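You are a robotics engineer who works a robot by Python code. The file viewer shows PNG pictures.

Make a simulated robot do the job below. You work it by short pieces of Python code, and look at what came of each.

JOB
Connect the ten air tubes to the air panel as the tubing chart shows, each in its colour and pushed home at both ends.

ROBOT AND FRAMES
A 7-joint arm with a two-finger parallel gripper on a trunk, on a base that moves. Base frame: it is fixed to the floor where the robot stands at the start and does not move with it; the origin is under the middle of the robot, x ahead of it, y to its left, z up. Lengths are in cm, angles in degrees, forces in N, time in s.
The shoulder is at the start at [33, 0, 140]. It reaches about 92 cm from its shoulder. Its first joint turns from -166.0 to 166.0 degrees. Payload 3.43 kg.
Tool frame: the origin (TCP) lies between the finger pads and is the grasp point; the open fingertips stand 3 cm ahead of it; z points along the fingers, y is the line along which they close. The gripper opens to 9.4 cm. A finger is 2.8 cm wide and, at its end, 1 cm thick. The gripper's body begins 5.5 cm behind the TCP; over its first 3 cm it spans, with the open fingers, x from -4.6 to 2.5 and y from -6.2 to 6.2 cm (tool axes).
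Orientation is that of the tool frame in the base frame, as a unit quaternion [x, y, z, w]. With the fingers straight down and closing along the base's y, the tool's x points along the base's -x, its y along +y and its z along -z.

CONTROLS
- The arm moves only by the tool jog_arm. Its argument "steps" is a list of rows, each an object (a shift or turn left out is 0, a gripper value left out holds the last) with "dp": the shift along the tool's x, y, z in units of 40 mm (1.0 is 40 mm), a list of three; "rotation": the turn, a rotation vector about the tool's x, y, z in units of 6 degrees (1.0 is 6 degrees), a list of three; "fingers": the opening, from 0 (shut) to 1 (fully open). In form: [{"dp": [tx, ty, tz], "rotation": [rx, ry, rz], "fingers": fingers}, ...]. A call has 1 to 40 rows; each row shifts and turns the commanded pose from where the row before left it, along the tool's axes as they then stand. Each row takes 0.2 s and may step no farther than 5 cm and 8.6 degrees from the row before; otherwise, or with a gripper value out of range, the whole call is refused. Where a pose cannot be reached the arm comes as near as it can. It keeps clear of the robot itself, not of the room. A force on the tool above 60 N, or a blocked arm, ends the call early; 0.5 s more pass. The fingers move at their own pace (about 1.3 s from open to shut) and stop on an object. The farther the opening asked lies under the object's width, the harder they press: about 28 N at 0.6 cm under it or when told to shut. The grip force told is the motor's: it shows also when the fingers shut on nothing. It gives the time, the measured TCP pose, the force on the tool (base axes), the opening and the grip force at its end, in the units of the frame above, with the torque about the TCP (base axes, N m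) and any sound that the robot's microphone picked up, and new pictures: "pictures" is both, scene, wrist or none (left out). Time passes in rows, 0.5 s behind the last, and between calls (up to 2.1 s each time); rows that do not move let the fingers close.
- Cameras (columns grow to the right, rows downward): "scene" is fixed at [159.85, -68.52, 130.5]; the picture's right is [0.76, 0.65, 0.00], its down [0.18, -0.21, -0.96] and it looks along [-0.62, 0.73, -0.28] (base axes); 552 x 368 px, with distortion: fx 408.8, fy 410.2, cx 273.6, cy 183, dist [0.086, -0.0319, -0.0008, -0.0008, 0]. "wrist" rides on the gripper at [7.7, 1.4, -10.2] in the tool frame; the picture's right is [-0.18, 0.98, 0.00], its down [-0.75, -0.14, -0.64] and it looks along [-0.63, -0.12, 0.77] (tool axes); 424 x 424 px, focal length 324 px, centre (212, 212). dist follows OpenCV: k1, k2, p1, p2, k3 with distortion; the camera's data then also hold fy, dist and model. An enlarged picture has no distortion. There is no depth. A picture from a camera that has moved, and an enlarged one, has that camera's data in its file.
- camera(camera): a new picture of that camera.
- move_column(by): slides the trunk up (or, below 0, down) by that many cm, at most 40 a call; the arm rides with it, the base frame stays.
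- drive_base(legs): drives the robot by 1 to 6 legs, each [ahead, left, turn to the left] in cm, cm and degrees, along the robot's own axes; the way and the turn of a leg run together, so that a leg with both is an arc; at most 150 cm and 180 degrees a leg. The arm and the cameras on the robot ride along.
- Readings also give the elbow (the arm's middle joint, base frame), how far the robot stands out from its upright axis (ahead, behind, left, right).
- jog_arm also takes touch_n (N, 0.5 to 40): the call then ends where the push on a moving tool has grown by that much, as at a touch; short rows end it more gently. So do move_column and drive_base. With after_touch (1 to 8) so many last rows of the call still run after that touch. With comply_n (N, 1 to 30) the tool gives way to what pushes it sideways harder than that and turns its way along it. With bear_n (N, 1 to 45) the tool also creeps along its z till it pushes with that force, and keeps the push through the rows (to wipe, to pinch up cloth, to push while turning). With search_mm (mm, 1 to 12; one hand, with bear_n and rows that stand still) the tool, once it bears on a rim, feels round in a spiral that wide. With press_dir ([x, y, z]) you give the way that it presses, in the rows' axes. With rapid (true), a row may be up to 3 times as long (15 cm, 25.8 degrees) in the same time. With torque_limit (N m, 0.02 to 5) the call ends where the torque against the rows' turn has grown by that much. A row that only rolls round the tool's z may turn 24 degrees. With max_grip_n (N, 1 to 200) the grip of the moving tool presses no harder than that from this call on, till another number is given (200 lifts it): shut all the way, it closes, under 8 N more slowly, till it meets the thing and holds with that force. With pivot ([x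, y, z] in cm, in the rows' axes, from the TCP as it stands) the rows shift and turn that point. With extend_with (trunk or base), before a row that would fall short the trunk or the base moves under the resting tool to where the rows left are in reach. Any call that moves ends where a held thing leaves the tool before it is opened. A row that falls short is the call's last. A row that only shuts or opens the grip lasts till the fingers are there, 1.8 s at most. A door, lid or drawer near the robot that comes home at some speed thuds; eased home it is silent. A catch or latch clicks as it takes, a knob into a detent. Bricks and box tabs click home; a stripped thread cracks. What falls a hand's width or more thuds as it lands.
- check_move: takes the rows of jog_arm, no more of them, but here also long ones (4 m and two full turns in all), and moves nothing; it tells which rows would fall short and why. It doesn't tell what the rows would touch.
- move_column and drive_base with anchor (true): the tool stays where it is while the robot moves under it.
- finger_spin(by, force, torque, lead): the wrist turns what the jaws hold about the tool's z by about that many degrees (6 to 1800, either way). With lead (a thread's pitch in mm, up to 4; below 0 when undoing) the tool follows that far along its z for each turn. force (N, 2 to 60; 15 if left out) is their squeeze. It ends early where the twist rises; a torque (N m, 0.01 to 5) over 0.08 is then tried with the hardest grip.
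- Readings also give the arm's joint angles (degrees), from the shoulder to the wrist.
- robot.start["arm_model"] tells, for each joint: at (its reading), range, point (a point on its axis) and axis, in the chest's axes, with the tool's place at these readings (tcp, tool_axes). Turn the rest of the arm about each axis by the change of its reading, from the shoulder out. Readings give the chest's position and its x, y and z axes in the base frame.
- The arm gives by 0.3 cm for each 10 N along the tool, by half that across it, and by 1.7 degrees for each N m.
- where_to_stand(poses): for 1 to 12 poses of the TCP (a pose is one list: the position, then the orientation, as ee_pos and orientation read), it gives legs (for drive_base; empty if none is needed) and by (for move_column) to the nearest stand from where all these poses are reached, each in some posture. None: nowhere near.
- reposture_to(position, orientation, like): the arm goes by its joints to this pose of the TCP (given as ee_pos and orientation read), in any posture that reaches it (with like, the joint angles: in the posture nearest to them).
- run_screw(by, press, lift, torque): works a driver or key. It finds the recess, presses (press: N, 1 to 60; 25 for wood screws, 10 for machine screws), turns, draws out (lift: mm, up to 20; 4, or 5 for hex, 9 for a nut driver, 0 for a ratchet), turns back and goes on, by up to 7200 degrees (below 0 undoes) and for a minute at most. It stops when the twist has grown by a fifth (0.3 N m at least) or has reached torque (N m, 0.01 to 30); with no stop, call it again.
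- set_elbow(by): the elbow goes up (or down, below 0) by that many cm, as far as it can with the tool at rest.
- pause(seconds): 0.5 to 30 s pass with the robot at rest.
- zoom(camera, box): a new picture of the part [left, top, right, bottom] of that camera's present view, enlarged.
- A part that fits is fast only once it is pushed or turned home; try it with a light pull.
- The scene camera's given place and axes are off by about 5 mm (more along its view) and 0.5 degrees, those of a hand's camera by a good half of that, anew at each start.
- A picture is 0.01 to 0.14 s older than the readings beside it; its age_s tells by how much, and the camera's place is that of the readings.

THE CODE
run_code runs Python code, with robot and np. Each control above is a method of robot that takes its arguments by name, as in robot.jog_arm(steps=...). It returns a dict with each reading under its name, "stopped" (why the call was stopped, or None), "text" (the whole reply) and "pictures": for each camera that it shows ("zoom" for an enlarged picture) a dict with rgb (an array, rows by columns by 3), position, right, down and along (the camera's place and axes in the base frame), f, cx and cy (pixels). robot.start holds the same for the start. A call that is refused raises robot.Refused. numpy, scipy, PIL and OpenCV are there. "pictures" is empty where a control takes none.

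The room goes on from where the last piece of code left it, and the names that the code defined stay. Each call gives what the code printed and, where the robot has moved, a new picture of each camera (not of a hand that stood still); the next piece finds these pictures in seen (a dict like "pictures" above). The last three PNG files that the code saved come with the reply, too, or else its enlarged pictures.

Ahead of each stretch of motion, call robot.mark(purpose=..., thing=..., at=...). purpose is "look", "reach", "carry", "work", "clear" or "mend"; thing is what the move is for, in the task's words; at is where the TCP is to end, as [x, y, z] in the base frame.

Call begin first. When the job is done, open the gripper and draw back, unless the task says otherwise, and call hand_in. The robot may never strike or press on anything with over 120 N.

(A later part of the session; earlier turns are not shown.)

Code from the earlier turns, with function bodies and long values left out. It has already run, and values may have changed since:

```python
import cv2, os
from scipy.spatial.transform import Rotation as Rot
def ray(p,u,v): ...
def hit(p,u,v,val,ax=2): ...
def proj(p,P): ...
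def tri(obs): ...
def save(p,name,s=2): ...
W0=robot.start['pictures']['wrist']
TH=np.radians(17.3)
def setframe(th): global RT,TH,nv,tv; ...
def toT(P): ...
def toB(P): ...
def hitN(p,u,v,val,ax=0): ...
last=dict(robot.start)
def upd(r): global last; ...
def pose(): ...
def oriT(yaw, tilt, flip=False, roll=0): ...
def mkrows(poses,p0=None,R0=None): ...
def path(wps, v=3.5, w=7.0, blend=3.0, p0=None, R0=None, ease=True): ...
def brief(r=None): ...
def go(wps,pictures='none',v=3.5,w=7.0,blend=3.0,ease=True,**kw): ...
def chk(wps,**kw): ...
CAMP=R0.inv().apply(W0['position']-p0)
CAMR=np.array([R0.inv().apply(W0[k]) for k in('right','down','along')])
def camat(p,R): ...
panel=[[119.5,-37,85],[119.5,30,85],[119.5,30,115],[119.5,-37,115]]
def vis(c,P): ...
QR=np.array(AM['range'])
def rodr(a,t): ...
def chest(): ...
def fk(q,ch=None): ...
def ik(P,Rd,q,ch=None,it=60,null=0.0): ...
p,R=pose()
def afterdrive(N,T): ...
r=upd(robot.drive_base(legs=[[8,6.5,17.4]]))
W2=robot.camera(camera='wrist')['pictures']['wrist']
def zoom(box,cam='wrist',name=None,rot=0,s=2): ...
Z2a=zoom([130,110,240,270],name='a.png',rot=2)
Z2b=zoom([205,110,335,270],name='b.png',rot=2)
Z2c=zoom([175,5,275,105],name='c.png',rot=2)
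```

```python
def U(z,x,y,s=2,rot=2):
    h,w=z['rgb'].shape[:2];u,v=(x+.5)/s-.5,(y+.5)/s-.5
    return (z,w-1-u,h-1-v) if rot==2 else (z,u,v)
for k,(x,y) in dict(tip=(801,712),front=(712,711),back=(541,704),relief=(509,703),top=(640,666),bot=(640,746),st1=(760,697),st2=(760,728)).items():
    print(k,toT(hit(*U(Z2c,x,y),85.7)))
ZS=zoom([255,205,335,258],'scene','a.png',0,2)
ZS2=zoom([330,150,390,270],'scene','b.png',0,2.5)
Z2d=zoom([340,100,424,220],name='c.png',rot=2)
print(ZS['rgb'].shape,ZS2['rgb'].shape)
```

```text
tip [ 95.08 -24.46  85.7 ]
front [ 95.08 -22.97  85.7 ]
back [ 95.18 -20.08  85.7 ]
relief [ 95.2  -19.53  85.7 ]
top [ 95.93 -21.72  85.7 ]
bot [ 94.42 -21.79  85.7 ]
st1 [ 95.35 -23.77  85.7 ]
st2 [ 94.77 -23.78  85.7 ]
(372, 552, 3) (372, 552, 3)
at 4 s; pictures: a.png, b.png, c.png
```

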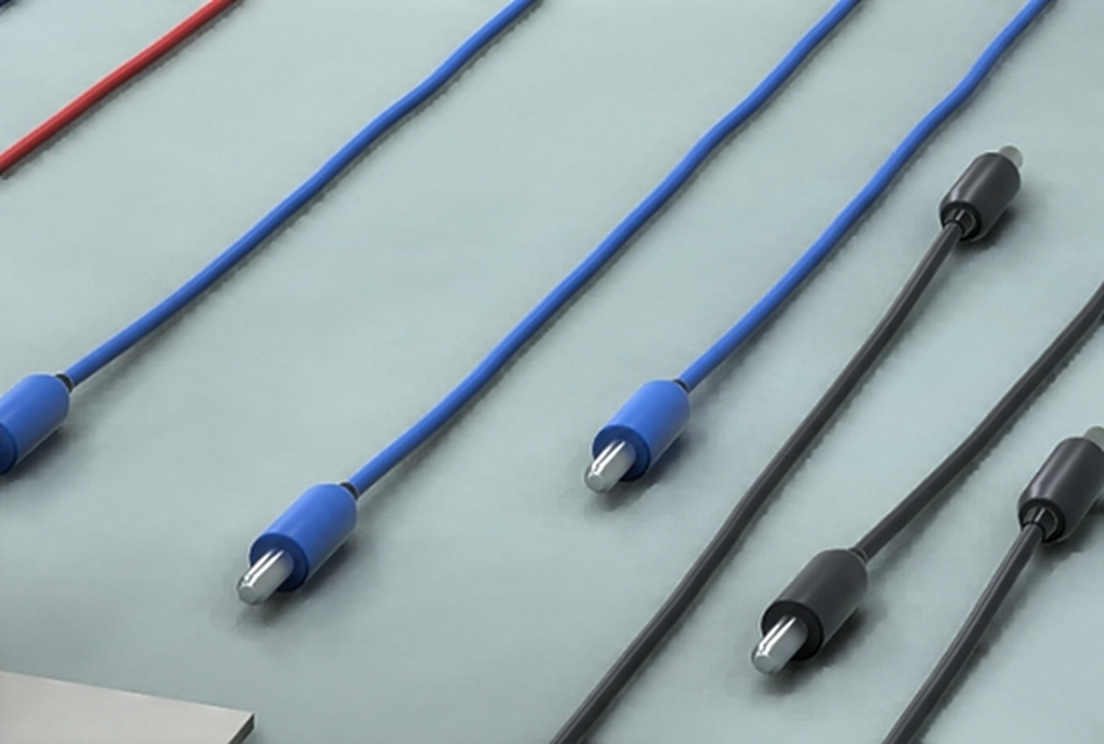

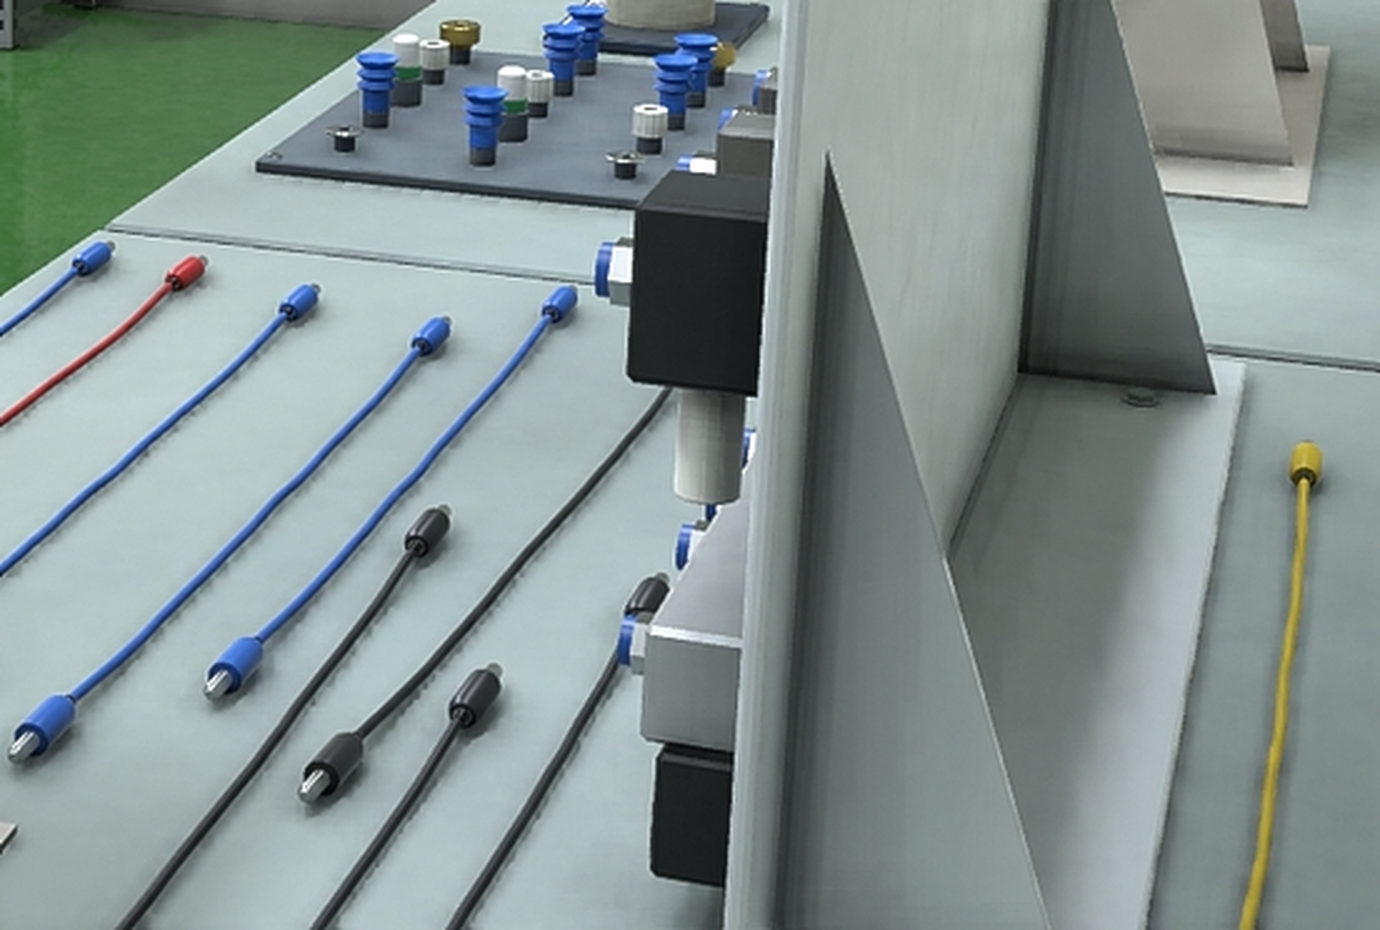

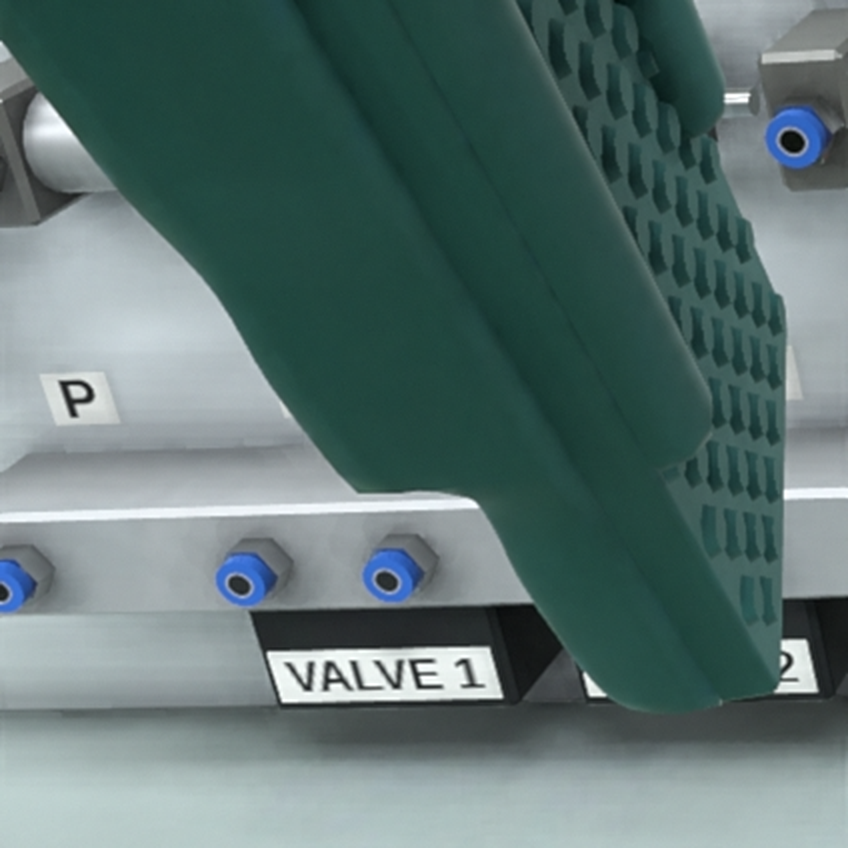

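```python
def T3(obs):
    X,e=tri(obs);return toT(X),e
print('blue3 tip',T3([U(Z2c,801,712),U(ZS,248,594,2,0)]))
print('blue4 tip',T3([U(Z2c,411,497),U(ZS,596,483,2,0)]))
print('blk2 tip',T3([U(Z2c,758,274),U(ZS,764,664,2,0)]))
print('ejector',T3([U(Z2a,583,330),U(ZS2,601,270,2.5,0)]))
print('V5',T3([U(Z2a,439,674),U(ZS2,624,642,2.5,0)]))
for k,a in dict(CR=U(Z2a,92,354),CF=U(Z2a,278,344),EJ=U(Z2a,583,330),A4=U(Z2a,91,683),B4=U(Z2a,214,680),V5=U(Z2a,439,674),PR=U(Z2b,202,371),PF=U(Z2b,379,361),A3=U(Z2b,282,690),B3=U(Z2b,400,687),A1=U(Z2d,239,583),B1=U(Z2d,385,579),P=U(Z2d,2,591)).items():
    print(k,hitN(*a,115.5))
print((hit(*U(Z2c,640,706),85.7)-Z2c['position'])@Z2c['along']*80/2/Z2c['f'])
```

```text
blue3 tip (array([ 94.54, -24.8 ,  85.56]), [0.6, 0.6])
blue4 tip (array([ 98.76, -17.69,  85.67]), [0.61, 0.61])
blk2 tip (array([104.23, -23.97,  85.67]), [0.57, 0.57])
ejector (array([114.  , -30.36, 106.08]), [0.4, 0.4])
V5 (array([114.17, -24.95,  93.12]), [0.49, 0.49])
CR [115.5  -13.51 106.02]
CF [115.5  -20.   106.01]
EJ [115.5  -30.31 105.91]
A4 [115.5  -11.76  92.91]
B4 [115.5  -16.4   92.87]
V5 [115.5  -24.7   92.81]
PR [115.5   -1.21 106.08]
PF [115.5   -7.68 106.09]
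A3 [115.5   -1.72  92.98]
B3 [115.5   -6.33  92.94]
A1 [115.5   18.41  93.19]
B1 [115.5   13.84  93.16]
P [115.5   25.99  93.19]
1.3473932784427747
at 4 s; pictures: none, as the robot has not moved
```

```python
Za=zoom([110,0,290,120],'scene','a.png',0,2)
Zb=zoom([20,150,200,368],'scene','b.png',0,2)
p,R=pose();c=camat(p,R)
for pt in [(-1.4,4.7,3),(1.4,4.7,3),(1.4,-4.7,3),(-1.4,-4.7,3),(0,0,0),(0,0,2.4)]:
    print(pt,proj(W2,p+R.apply(pt)),proj(Za,p+R.apply(pt))*2)
S1=seen['scene'] if 'scene' in seen else None
_,_,pts,_=fk(last['joint angles']);print([proj(Za,x).round()*2 for x in pts])
save(W2,'c.png',2)
```

```text
(-1.4, 4.7, 3) [314.29 170.41] [612.74 629.17]
(1.4, 4.7, 3) [315.36 115.26] [559.31 662.56]
(1.4, -4.7, 3) [105.42 151.57] [480.3  687.75]
(-1.4, -4.7, 3) [126.89 199.15] [537.97 651.53]
(0, 0, 0) [212.27 200.91] [509.45 591.74]
(0, 0, 2.4) [212.18 168.15] [541.23 644.24]
[array([310., -10.]), array([324., 192.]), array([490., 138.]), array([896., -10.]), array([760., -12.]), array([226., 128.]), array([324., 290.])]
at 4 s; pictures: a.png, b.png, c.png
```

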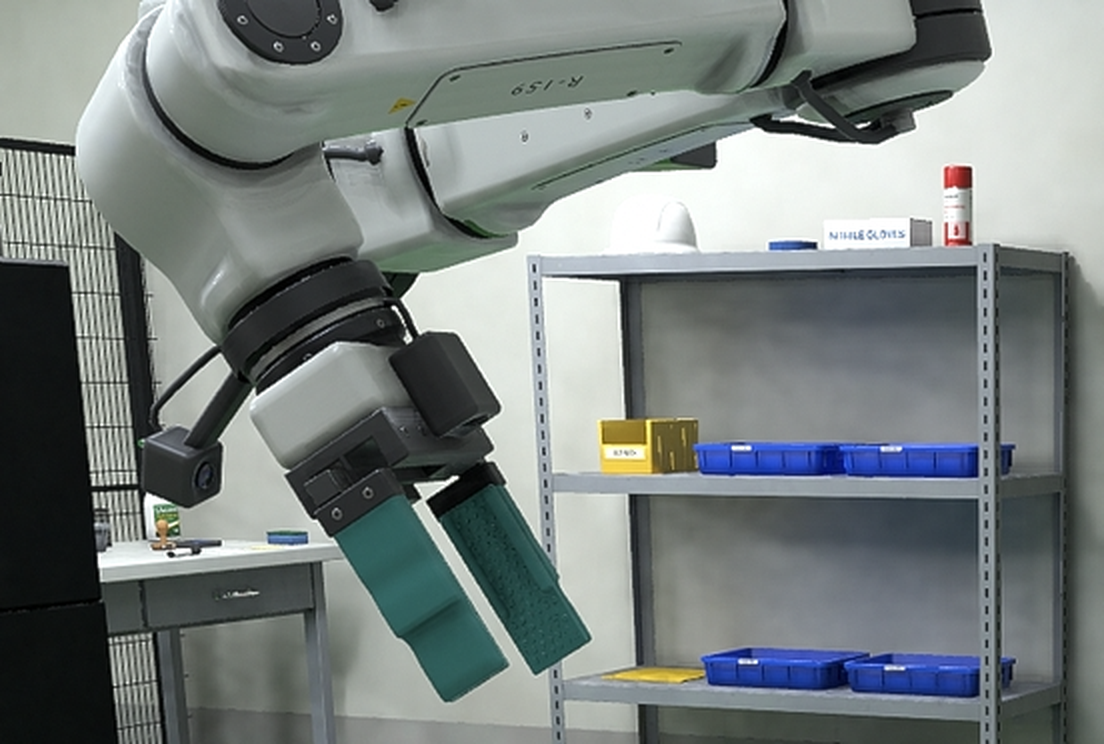

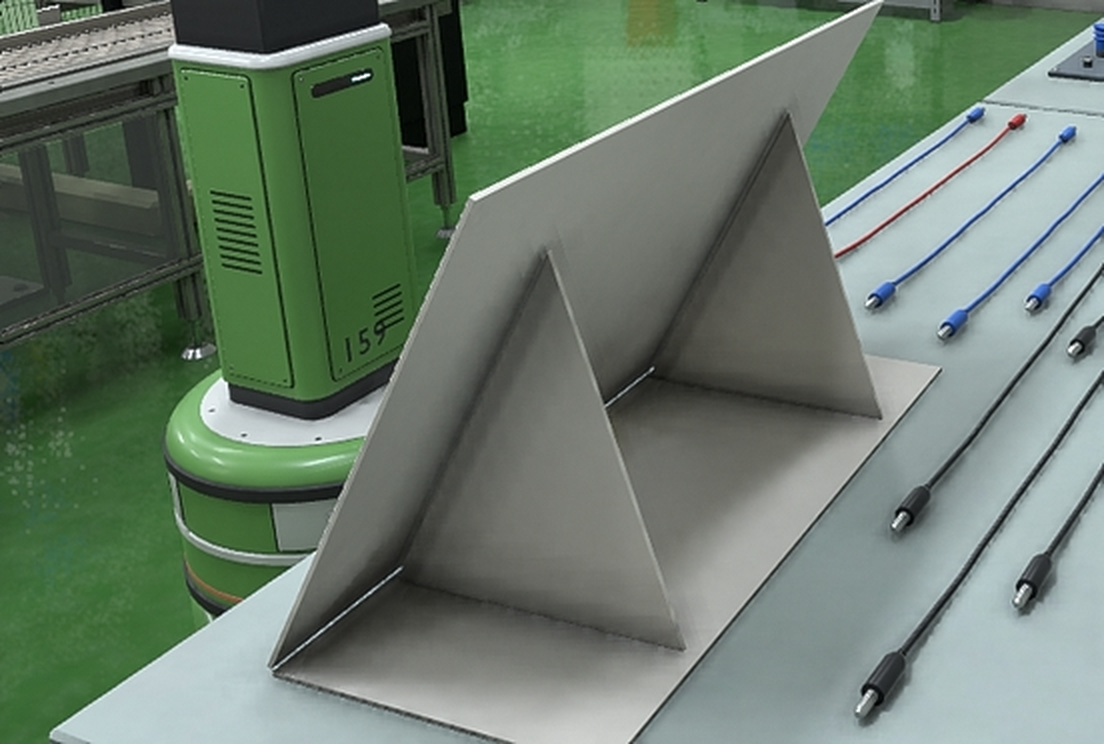

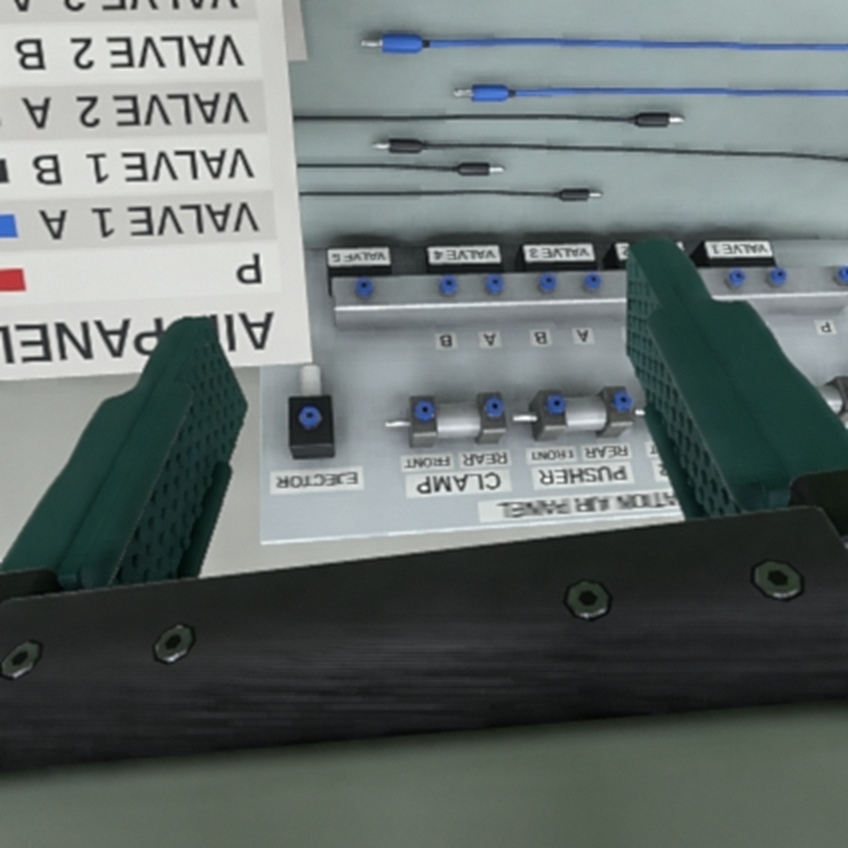

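```python
Zh=zoom([125,35,215,118],'scene')
p,R=pose()
im=cv2.resize(Zh['rgb'],None,fx=2.4,fy=2.4,interpolation=cv2.INTER_CUBIC)
def px(z,P,s,off=(0,0)): return tuple(np.round((proj(z,P)+.5)*s-.5+off).astype(int).tolist())
sc=Zh['f']/Za['f']*2.4/2
off=np.array([-27,12])*sc
def box(im,x0,x1,y0,y1,z0,z1,col):
    C=[(x,y,z) for x in(x0,x1) for y in(y0,y1) for z in(z0,z1)]
    for i in range(8):
        for j in range(i):
            if sum(a!=b for a,b in zip(C[i],C[j]))==1: cv2.line(im,px(Zh,p+R.apply(C[i]),2.4,off),px(Zh,p+R.apply(C[j]),2.4,off),col,1,cv2.LINE_AA)
box(im,-1.4,1.4,4.7,5.7,-5,3,(255,0,0));box(im,-1.4,1.4,-5.7,-4.7,-5,3,(255,0,0));box(im,-2.5,2.5,-4.5,4.5,-8.5,-5.5,(255,255,0))
cv2.circle(im,px(Zh,p+R.apply(CAMP),2.4,off),4,(255,0,255),1)
save(im,'a.png',1)
def hitTool(c,u,v,val,ax):
    o,d=ray(c,u,v);o=R.inv().apply(o-p);d=R.inv().apply(d);return o+d*(val-o[ax])/d[ax]
print(hitTool(W2,412,254-6,-5.5,2),hitTool(W2,2,300-6,-5.5,2),hitTool(W2,412,254-6,2.5,0))
```

```text
[ 2.29  4.59 -5.5 ] [ 2.42 -4.61 -5.5 ] [ 2.5   4.47 -5.68]
at 4 s; pictures: a.png
```

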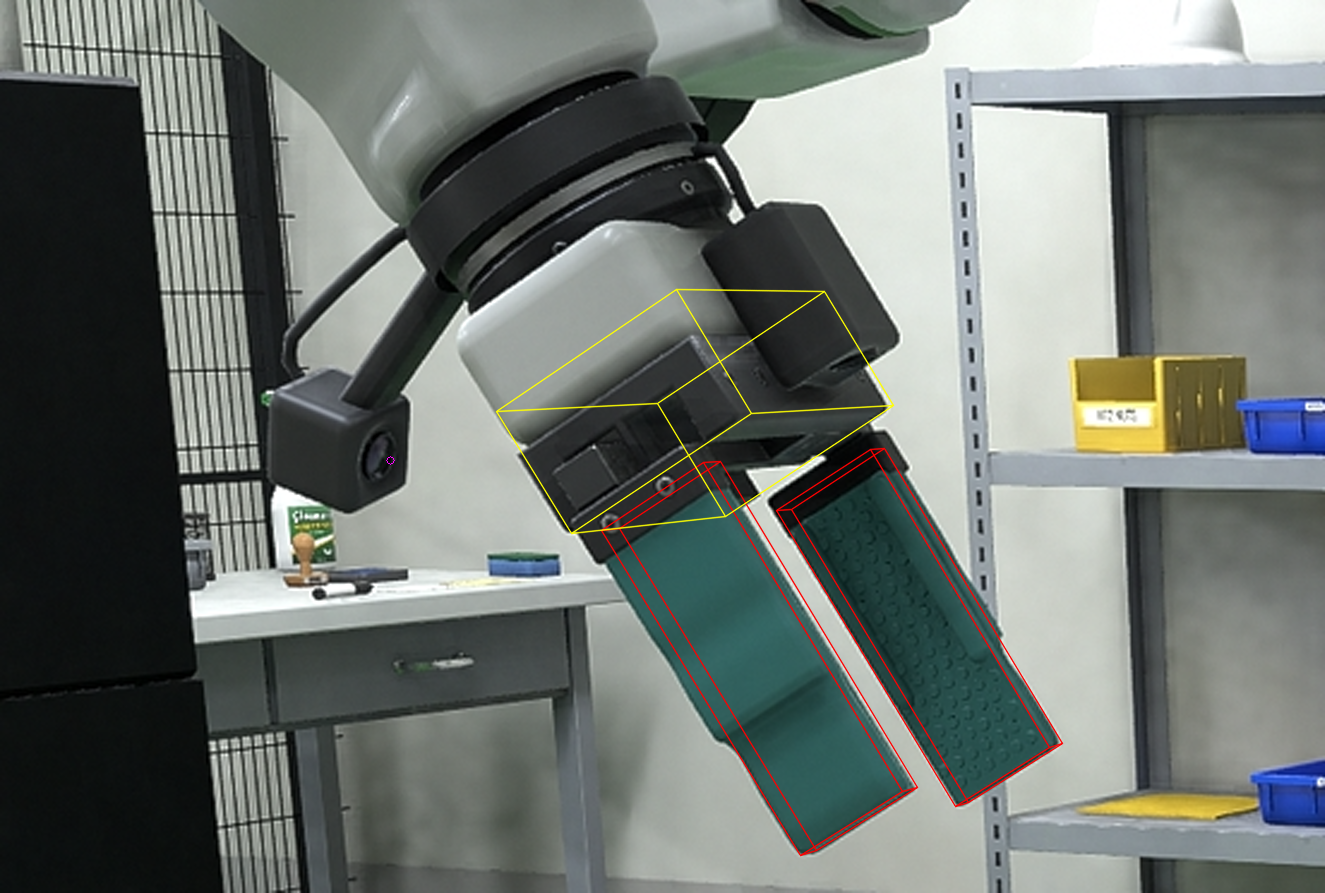

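```python
from scipy.optimize import minimize
def boxd(P,lo,hi):
    P=np.atleast_2d(P);d=np.maximum(np.array(lo)-P,P-np.array(hi));return np.linalg.norm(np.maximum(d,0),axis=1)+np.minimum(d.max(1),0)
OBS={'panel':([119.6,-35,85],[121,37,115.5]),'manif':([114.6,-27.5,86],[120,29,95.2]),'cyl':([114.6,-33,100],[120,35,109]),'wall':([144,-200,0],[200,200,300]),'table':([73.5,-200,80],[144,200,85])}
for i,(t0,t1) in enumerate([(-32.5,-30.5),(31,35)]):
    for j in range(4): OBS['gus%d%d'%(i,j)]=([120,t0,85],[128.5-2*j,t1,91+6*j])
for j in range(6): OBS['chart%d'%j]=([79+2.5*j,-73,85],[98-0.5*j,-30,85+4.5*(j+1)])
def armspheres(q,ch=None):
    p,R,pts,axs=fk(q,ch)
    W7=pts[5];W5=pts[4]+axs[4]*((W7-pts[4])@axs[4])
    S=[]
    for a,b,r,n in [(pts[1],pts[3],6,6),(pts[3],W5,5,8),(W5,W7,5.2,2),(W7,p-R[:,2]*14,4.6,3)]:
        for t in np.linspace(0,1,n): S.append(np.r_[RT@(a+(b-a)*t),r])
    return np.array(S),p,R
HANDPTS=np.array([(x,y,z) for x in(-2.6,2.6) for y in(-4.7,0,4.7) for z in(-5.5,-11)]+[(-4.6,y,z) for y in(-1.5,1.5) for z in(-6,-10.5)]+
  [tuple(CAMP+a*1.7*CAMR[0]+b*1.7*CAMR[1]-c*CAMR[2]) for a in(-1,1) for b in(-1,1) for c in(0,3.4)])
def clear(q,ch=None,det=False):
    S,p,R=armspheres(q,ch);H=(RT@(p[:,None]+R@HANDPTS.T)).T
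    out={}
    for k,(lo,hi) in OBS.items():
        out['arm-'+k]=(boxd(S[:,:3],lo,hi)-S[:,3]).min();out['hand-'+k]=boxd(H,lo,hi).min()
    k=min(out,key=out.get)
    return (k,round(out[k],1)) if det else out[k]
def chestat(N,T,z=140,hd=0): return toB([N,T,z]),Rot.from_euler('z',np.degrees(TH)+hd,degrees=True).as_matrix()
def plugtcp(front,yaw,tilt,zt=None):
    # TCP pose for a plug whose sleeve front centre is 'front' (table frame), axis level along yaw
    R=oriT(yaw,tilt,True);a=toB([np.cos(np.radians(yaw)),np.sin(np.radians(yaw)),0]);th=np.radians(tilt)
    # lowest finger corner: 0.53 below the axis; leading corner 'lead' behind the sleeve front
    lead=np.interp(tilt,[0,20,30,45],[0.25,0.2,0.0,-0.3])
    low=toB(front)-a*(lead+2.8*np.cos(th))+np.array([0,0,-0.53])
    return low-R.apply([-1.4,0,3]),R
rng=np.random.default_rng(0)
def best(P,R,ch,n=25):
    res=[]
    for i in range(n):
        q=QR.mean(1)+(QR[:,1]-QR[:,0])/2*rng.uniform(-.8,.8,7)
        q,e,a,pts=ik(P,R,q,ch,it=50)
        if e<.2 and a<.5: res.append((round(clear(q,ch),1),q.round(),toT(pts[3]).round()))
    res.sort(key=lambda x:-x[0]);return res
import time;t=time.time()
for Ns,Ts in [(76,-25),(76,-45),(84,-25)]:
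  for tilt in (10,35):
    P,R=plugtcp([132.5,-27,85.65],-90,tilt);r=best(P,R,chestat(Ns,Ts,141))
    print(Ns,Ts,tilt,r[:2])
print(time.time()-t)
```

```text
76 -25 10 [(np.float64(-2.9), array([ -27.,   76.,  139.,   47., -130.,  -44.,  -96.]), array([109., -11., 129.])), (np.float64(-3.2), array([  26.,   61.,  -93.,   46., -119.,   73.,  118.]), array([107., -36., 123.]))]
76 -25 35 [(np.float64(-0.8), array([-20.,  78., 147.,  44.,   0.,  48., 113.]), array([110., -15., 130.])), (np.float64(-0.8), array([-20.,  78., 147.,  44.,   0.,  48., 113.]), array([110., -15., 130.]))]
76 -45 10 [(np.float64(-1.3), array([ -11.,   72., -147.,   22.,  -50.,   59.,  121.]), array([109., -37., 127.])), (np.float64(-1.3), array([ -11.,   72., -147.,   22.,  -50.,   59.,  121.]), array([109., -37., 127.]))]
76 -45 35 []
84 -25 10 [(np.float64(-3.3), array([ 135.,  -66.,  -66.,   68.,  -84.,  -55., -117.]), array([110.,  -4., 125.])), (np.float64(-3.3), array([ 134.,  -66.,  -66.,   68.,  -84.,  -56., -117.]), array([110.,  -4., 125.]))]
84 -25 35 [(np.float64(0.7), array([   7.,   81., -147.,   59.,  -89.,   66.,  150.]), array([120., -27., 132.])), (np.float64(0.4), array([-38.,  82., 136.,  79.,  33.,  29.,  93.]), array([114.,  -5., 133.]))]
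2.015953540802002
at 4 s; pictures: none, as the robot has not moved
```

```python
def optclear(P,R,ch,n=12,q0=None,lim=8,cap=6):
    res=[];Rd=R.as_matrix()
    def con(q):
        p,Rm,_,_=fk(q,ch);return np.r_[(P-p),30*Rot.from_matrix(Rd@Rm.T).as_rotvec()]
    for i in range(n):
        q=QR.mean(1)+(QR[:,1]-QR[:,0])/2*rng.uniform(-.8,.8,7) if q0 is None else np.array(q0)
        q,e,a,pts=ik(P,R,q,ch,it=50)
        if e>.5: continue
        def f(x):
            S,p,Rm=armspheres(x*50,ch);return -min((boxd(S[:-2,:3],lo,hi)-S[:-2,3]).min() for lo,hi in OBS.values())
        o=minimize(f,q/50,method='SLSQP',constraints={'type':'eq','fun':lambda x:con(x*50)},bounds=[((a+lim)/50,(b-lim)/50) for a,b in QR],options=dict(maxiter=25))
        q=o.x*50
        if np.linalg.norm(con(q))<.3: res.append((round(-o.fun,1),clear(q,ch,True),q.round().tolist(),toT(fk(q,ch)[2][3]).round().tolist()))
    res.sort(key=lambda x:-x[0]);return res
t=time.time()
for Ns,Ts in [(84,-20),(92,-20),(92,-35)]:
  for tilt in (15,35):
    P,R=plugtcp([132.5,-27,85.65],-90,tilt);r=optclear(P,R,chestat(Ns,Ts,140))
    print(Ns,Ts,tilt);[print('   ',x) for x in r[:3]]
print(time.time()-t)
for u,v in [(160,97),(143,103),(212,5),(420,5),(420,95),(205,192)]: print((u,v),toT(hit(W0,u,v,0)),toT(hit(W0,u,v,20)))
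```

```text
84 -20 15
    (np.float64(-2.1), ('arm-panel', np.float64(-2.1)), [-32.0, 85.0, 139.0, 95.0, 93.0, 28.0, 26.0], [117.0, -3.0, 134.0])
    (np.float64(-3.5), ('arm-panel', np.float64(-3.5)), [47.0, 46.0, -82.0, 76.0, -148.0, 93.0, 117.0], [105.0, -37.0, 115.0])
    (np.float64(-4.4), ('arm-panel', np.float64(-4.4)), [46.0, 61.0, -115.0, 92.0, 50.0, -83.0, -30.0], [108.0, -40.0, 121.0])
84 -20 35
    (np.float64(0.9), ('arm-panel', np.float64(0.9)), [25.0, 73.0, -124.0, 65.0, -116.0, 81.0, 146.0], [117.0, -32.0, 127.0])
    (np.float64(-3.4), ('arm-panel', np.float64(-3.4)), [23.0, 78.0, -139.0, 88.0, 67.0, -76.0, -9.0], [118.0, -32.0, 130.0])
    (np.float64(-4.0), ('arm-panel', np.float64(-4.0)), [-55.0, 56.0, 106.0, 89.0, 94.0, 54.0, 60.0], [104.0, 2.0, 118.0])
92 -20 15
    (np.float64(2.0), ('arm-wall', np.float64(2.0)), [-39.0, 82.0, 139.0, 87.0, -98.0, -30.0, -132.0], [122.0, 1.0, 132.0])
    (np.float64(1.0), ('arm-wall', np.float64(1.0)), [48.0, 70.0, -119.0, 89.0, -122.0, 75.0, 145.0], [117.0, -43.0, 126.0])
    (np.float64(-1.5), ('arm-panel', np.float64(-1.5)), [42.0, 80.0, -139.0, 109.0, 56.0, -65.0, -5.0], [120.0, -42.0, 131.0])
92 -20 35
    (np.float64(-1.1), ('arm-panel', np.float64(-1.1)), [31.0, 76.0, -139.0, 104.0, 58.0, -84.0, 1.0], [123.0, -36.0, 128.0])
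    (np.float64(-3.0), ('arm-panel', np.float64(-3.0)), [-137.0, -58.0, 71.0, 86.0, -143.0, 101.0, 145.0], [117.0, -38.0, 119.0])
    (np.float64(-4.8), ('arm-panel', np.float64(-4.8)), [-133.0, -54.0, 58.0, 101.0, 36.0, -105.0, -18.0], [114.0, -39.0, 117.0])
92 -35 15
    (np.float64(0.9), ('arm-wall', np.float64(0.9)), [34.0, 51.0, -98.0, 85.0, -136.0, 94.0, 147.0], [118.0, -48.0, 117.0])
    (np.float64(0.9), ('arm-wall', np.float64(0.9)), [34.0, 51.0, -98.0, 85.0, -136.0, 94.0, 147.0], [118.0, -48.0, 117.0])
    (np.float64(-0.4), ('arm-panel', np.float64(-0.4)), [-57.0, 81.0, 139.0, 82.0, -109.0, -35.0, -102.0], [114.0, -6.0, 132.0])
92 -35 35
    (np.float64(1.1), ('arm-panel', np.float64(1.1)), [-55.0, 85.0, 139.0, 91.0, 39.0, 30.0, 98.0], [115.0, -6.0, 134.0])
    (np.float64(-4.1), ('arm-panel', np.float64(-4.1)), [-82.0, 43.0, 98.0, 95.0, 103.0, 79.0, 77.0], [99.0, -11.0, 113.0])
    (np.float64(-4.7), ('arm-cyl', np.float64(-4.7)), [-75.0, 59.0, 114.0, 70.0, -105.0, -60.0, -79.0], [103.0, -6.0, 120.0])
9.429917335510254
(160, 97) [ 78.96 -74.97   0.  ] [ 73.86 -68.65  20.  ]
(143, 103) [ 77.91 -81.62   0.  ] [ 72.99 -74.14  20.  ]
(212, 5) [ 62.93 -45.48   0.  ] [ 60.62 -44.28  20.  ]
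(420, 5) [92.3  10.09  0.  ] [84.88  1.64 20.  ]
(420, 95) [121.64   7.3    0.  ] [109.13  -0.66  20.  ]
(205, 192) [123.47 -80.95  -0.  ] [110.64 -73.59  20.  ]
at 4 s; pictures: none, as the robot has not moved
```

```python
PORT={'P':(26,93),'1A':(18.4,93),'1B':(13.8,93),'2A':(8.3,93),'2B':(3.8,93),'3A':(-1.7,93),'3B':(-6.3,93),'4A':(-11.8,93),'4B':(-16.4,93),'V5':(-24.7,93),
'SUP':(32,106),'LR':(23.4,106),'LF':(17,106),'SR':(11.1,106),'SF':(4.6,106),'PR':(-1.2,106),'PF':(-7.7,106),'CR':(-13.5,106),'CF':(-20,106),'EJ':(-30.3,106)}
for P,yaw,tilt in [([88,-4,112],34,48),([88,-6,114],38,46),([86,-8,114],38,46),([88,0,110],32,50)]:
    X=(toB(P),oriT(yaw,tilt),1.0);c=camat(X[0],X[1])
    print(P,yaw,tilt,{k:vis(c,toB([115,*PORT[k]])) for k in ['P','1A','2A','2B','SUP','LR','LF','SR','SF']},vis(c,toB([119.5,32,112])),vis(c,toB([119.5,8,112])))
    print(ik(X[0],X[1],last['joint angles'])[:2]);chk([X])
```

```text
[88, -4, 112] 34 48 {'P': (286, 88, ''), '1A': (246, 84, ''), '2A': (183, 78, ''), '2B': (150, 75, ''), 'SUP': (326, 167, 'X'), 'LR': (285, 169, ''), 'LF': (251, 171, ''), 'SR': (215, 173, ''), 'SF': (170, 176, '')} (312, 206, '') (187, 222, '')
(array([ -20.68,   99.  ,  115.22,  113.97,  -50.92,  -95.04, -133.21]), np.float64(7.501757096504211e-05))
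every row is in reach
[88, -6, 114] 38 46 {'P': (277, 92, ''), '1A': (240, 87, ''), '2A': (181, 77, ''), '2B': (150, 72, ''), 'SUP': (314, 168, ''), 'LR': (277, 169, ''), 'LF': (245, 169, ''), 'SR': (211, 169, ''), 'SF': (168, 169, '')} (300, 206, '') (183, 217, '')
(array([ -18.57,   99.78,  111.83,  110.7 ,  -56.93,  -97.13, -133.25]), np.float64(3.225254858970681e-05))
every row is in reach
[86, -8, 114] 38 46 {'P': (278, 99, ''), '1A': (243, 94, ''), '2A': (188, 86, ''), '2B': (159, 82, ''), 'SUP': (313, 171, ''), 'LR': (278, 171, ''), 'LF': (247, 172, ''), 'SR': (216, 172, ''), 'SF': (176, 173, '')} (300, 207, '') (189, 218, '')
(array([ -15.2 ,   99.46,  111.81,  111.72,  -58.54,  -99.56, -136.76]), np.float64(0.006195599891574817))
every row is in reach
[88, 0, 110] 32 50 {'P': (275, 87, ''), '1A': (231, 85, ''), '2A': (162, 81, ''), '2B': (126, 79, ''), 'SUP': (318, 170, ''), 'LR': (274, 174, ''), 'LF': (236, 178, ''), 'SR': (196, 181, ''), 'SF': (147, 186, '')} (304, 210, '') (169, 231, '')
(array([ -25.14,   98.43,  119.31,  117.43,  -44.23,  -92.82, -133.75]), np.float64(0.0001963770336435257))
every row is in reach
at 4 s; pictures: scene, wrist
```

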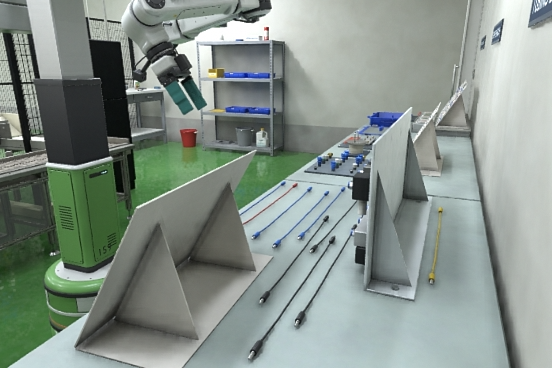

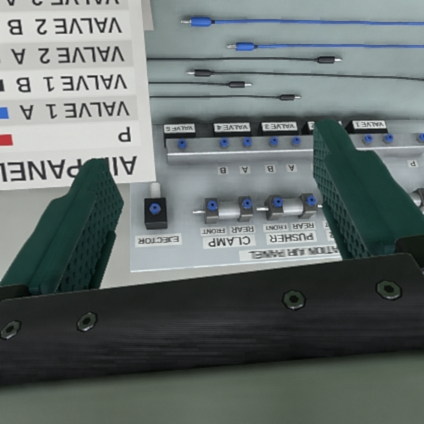

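```python
X=(toB([88,-3,112]),oriT(40,48),1.0)
c=chk([X])
if 'every row' in c['text']:
    robot.mark(purpose='look',thing='air panel',at=X[0].tolist())
    r=go([X],pictures='wrist');W3=r['pictures']['wrist'];P3=pose()
    save(np.rot90(W3['rgb'],2),'w3.png',2.5)
```

```text
every row is in reach
stopped None | T [ 88.    -3.04 111.99] | F [-1.01  0.11  0.1 ] | grip 9.4 0.0 | q [-20.4, 99.3, 115.7, 112.0, -54.0, -96.5, -136.3] | t 6.5
at 6 s; pictures: scene, wrist, w3.png
```

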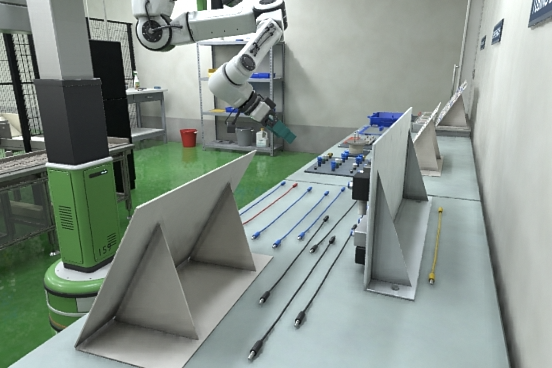

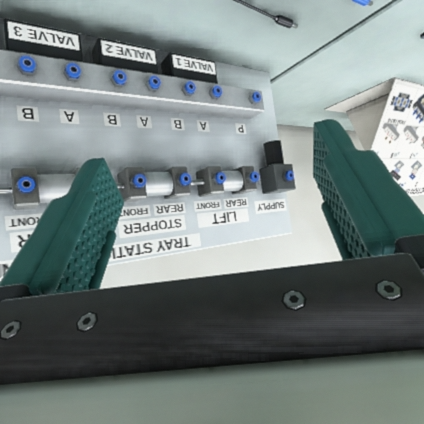

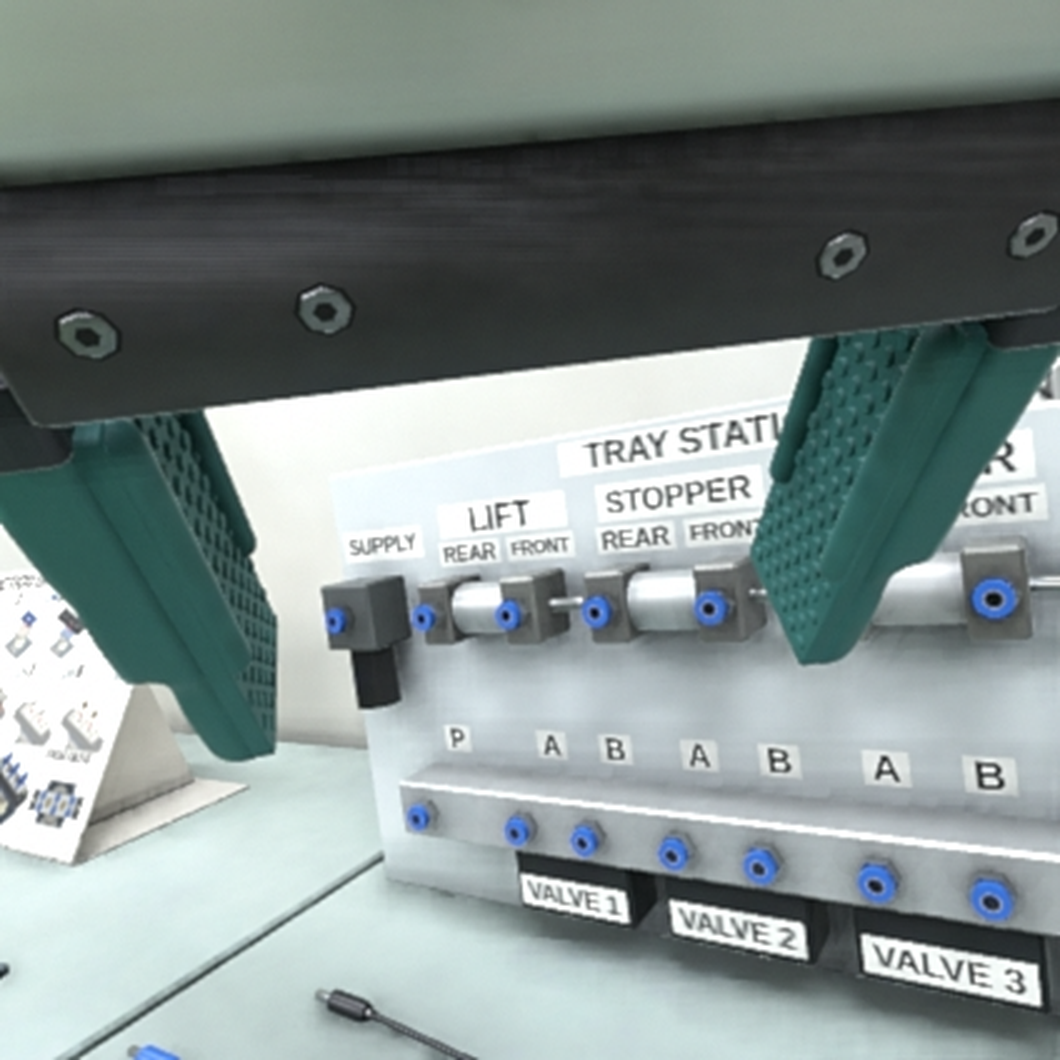

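```python
def U(z,x,y,s=2,rot=2):
    h,w=z['rgb'].shape[:2];u,v=(x+.5)/s,(y+.5)/s
    return (z,w-u,h-v) if rot==2 else (z,u,v)
def zoomat(P,half=36,cam='wrist',c=None):
    c=c or robot.camera(camera=cam)['pictures'][cam]
    u,v=proj(c,P);h,w=c['rgb'].shape[:2];hx=half*w/h
    u=np.clip(u,hx,w-hx);v=np.clip(v,half,h-half)
    return zoom([u-hx,v-half,u+hx,v+half],cam)
def hole(z,uv,rad):
    im=z['rgb'].astype(float);g=im.mean(2);blue=(im[...,2]-im[...,0])>50
    yy,xx=np.mgrid[:g.shape[0],:g.shape[1]];near=np.hypot(xx+.5-uv[0],yy+.5-uv[1])<rad
    n,lab,st,ce=cv2.connectedComponentsWithStats((blue&near).astype(np.uint8))
    if n<2: return None
    k=1+np.argmax(st[1:,4]);cs,_=cv2.findContours((lab==k).astype(np.uint8),cv2.RETR_EXTERNAL,cv2.CHAIN_APPROX_NONE)
    fill=np.zeros(g.shape,np.uint8);cv2.drawContours(fill,cs,-1,1,-1)
    inner=(fill>0)&~(lab==k)
    n,lab2,st,ce=cv2.connectedComponentsWithStats(inner.astype(np.uint8))
    if n<2: return None
    k=1+np.argmax(st[1:,4])
    return ce[k]+.5,st[k,2:5]
PO=[]  # (port, picture, u, v)
for z,ks in [(Z2a,['CR','CF','EJ','4A','4B','V5']),(Z2b,['PR','PF','CR','CF','3A','3B','4A','4B']),(Z2d,['1A','1B','PR'])]:
    for k in ks:
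        P=toB([115.5,*PORT[k]]);uv=proj(z,P);h=hole(z,uv,z['f']*1.7/np.linalg.norm(P-z['position']))
        print(k,uv,h)
        if h: PO.append((k,z,*h[0]))
tiles=[]
for k in ['P','1A','1B','2A','2B','3A','3B','SUP','LR','LF','SR','SF','PF']:
    P=toB([115.3,*PORT[k]]);z=zoomat(P,c=W3);uv=proj(z,P);h=hole(z,uv,z['f']*1.8/np.linalg.norm(P-z['position']))
    print(k,uv,h)
    if h: PO.append((k,z,*h[0]))
for k in PORT:
    o=[x[1:] for x in PO if x[0]==k]
    if len(set(tuple(np.round(x[0]['position'])) for x in o))>1: print(k,T3(o))
Z3t=zoom([250,0,390,60],name='a.png',rot=2)
Z3e=zoom([240,50,330,250],name='b.png',rot=2)
Z3s=zoomat(pose()[0],20,'scene');save(Z3s,'c.png',2)
```

```text
CR [377.47 246.03] (array([377.64, 246.74]), array([11, 10, 86], dtype=int32))
CF [284.37 251.15] (array([284.91, 251.21]), array([12, 11, 91], dtype=int32))
EJ [132.01 259.54] (array([132.  , 258.63]), array([ 12,  11, 104], dtype=int32))
4A [377.48  82.79] (array([378.31,  81.9 ]), array([10,  8, 63], dtype=int32))
4B [316.52  84.82] (array([316.75,  83.32]), array([10,  9, 65], dtype=int32))
V5 [203.97  88.57] (array([204.22,  86.38]), array([11,  9, 74], dtype=int32))
PR [322.25 236.67] (array([322.92, 238.24]), array([10, 10, 77], dtype=int32))
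PF [233.35 241.56] (array([234.6, 242.7]), array([11, 10, 83], dtype=int32))
CR [152.17 246.03] (array([152.55, 246.88]), array([11, 10, 87], dtype=int32))
CF [ 59.07 251.15] (array([ 59.59, 251.21]), array([11, 11, 91], dtype=int32))
3A [282.66  78.45] (array([283.5,  78.5]), array([ 9,  9, 57], dtype=int32))
3B [223.8   80.41] (array([224.,  80.]), array([10,  8, 62], dtype=int32))
4A [152.18  82.79] (array([153.15,  81.82]), array([10,  9, 66], dtype=int32))
4B [91.22 84.82] (array([91.34, 83.37]), array([10,  9, 67], dtype=int32))
1A [302.88 128.95] (array([304.36, 131.44]), array([ 13,  11, 106], dtype=int32))
1B [229.59 131.39] (array([230.5 , 133.37]), array([ 13,  11, 108], dtype=int32))
PR [ 26.85 350.86] (array([ 27.77, 353.12]), array([ 15,  14, 155], dtype=int32))
P [211.83 212.12] (array([219.14, 219.07]), array([ 22,  28, 472], dtype=int32))
1A [211.79 212.26] (array([215.7 , 217.55]), array([ 27,  31, 630], dtype=int32))
1B [211.86 212.31] (array([214.8, 217. ]), array([ 30,  34, 748], dtype=int32))
2A [212.09 212.16] (array([217.53, 216.29]), array([ 35,  36, 925], dtype=int32))
2B [212.34 211.87] (array([211.5, 214.1]), array([  39,   38, 1103], dtype=int32))
3A [212.12 212.1 ] (array([213.03, 213.4 ]), array([  46,   41, 1414], dtype=int32))
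3B [164.92 211.89] (array([161.96, 211.32]), array([  54,   45, 1767], dtype=int32))
SUP [211.74 211.99] (array([194.04, 223.31]), array([ 20,  28, 426], dtype=int32))
LR [211.87 212.02] (array([212.92, 222.79]), array([ 24,  30, 554], dtype=int32))
LF [211.98 211.78] (array([211.8 , 222.41]), array([ 28,  33, 696], dtype=int32))
SR [211.97 211.86] (array([213.84, 222.39]), array([ 32,  35, 867], dtype=int32))
SF [212.32 212.29] (array([216.14, 222.67]), array([  38,   39, 1138], dtype=int32))
PF [154.23 212.08] (array([155.88, 222.41]), array([  56,   47, 1994], dtype=int32))
1A (array([117.5 ,  20.13,  91.95]), [0.03, 0.03])
1B (array([116.98,  14.93,  92.22]), [0.0, 0.0])
3A (array([115.51,  -1.63,  92.95]), [0.04, 0.04])
3B (array([115.35,  -6.33,  93.01]), [0.04, 0.04])
PF (array([115.26,  -7.7 , 106.19]), [0.0, 0.0])
at 6 s; pictures: a.png, b.png, c.png
```

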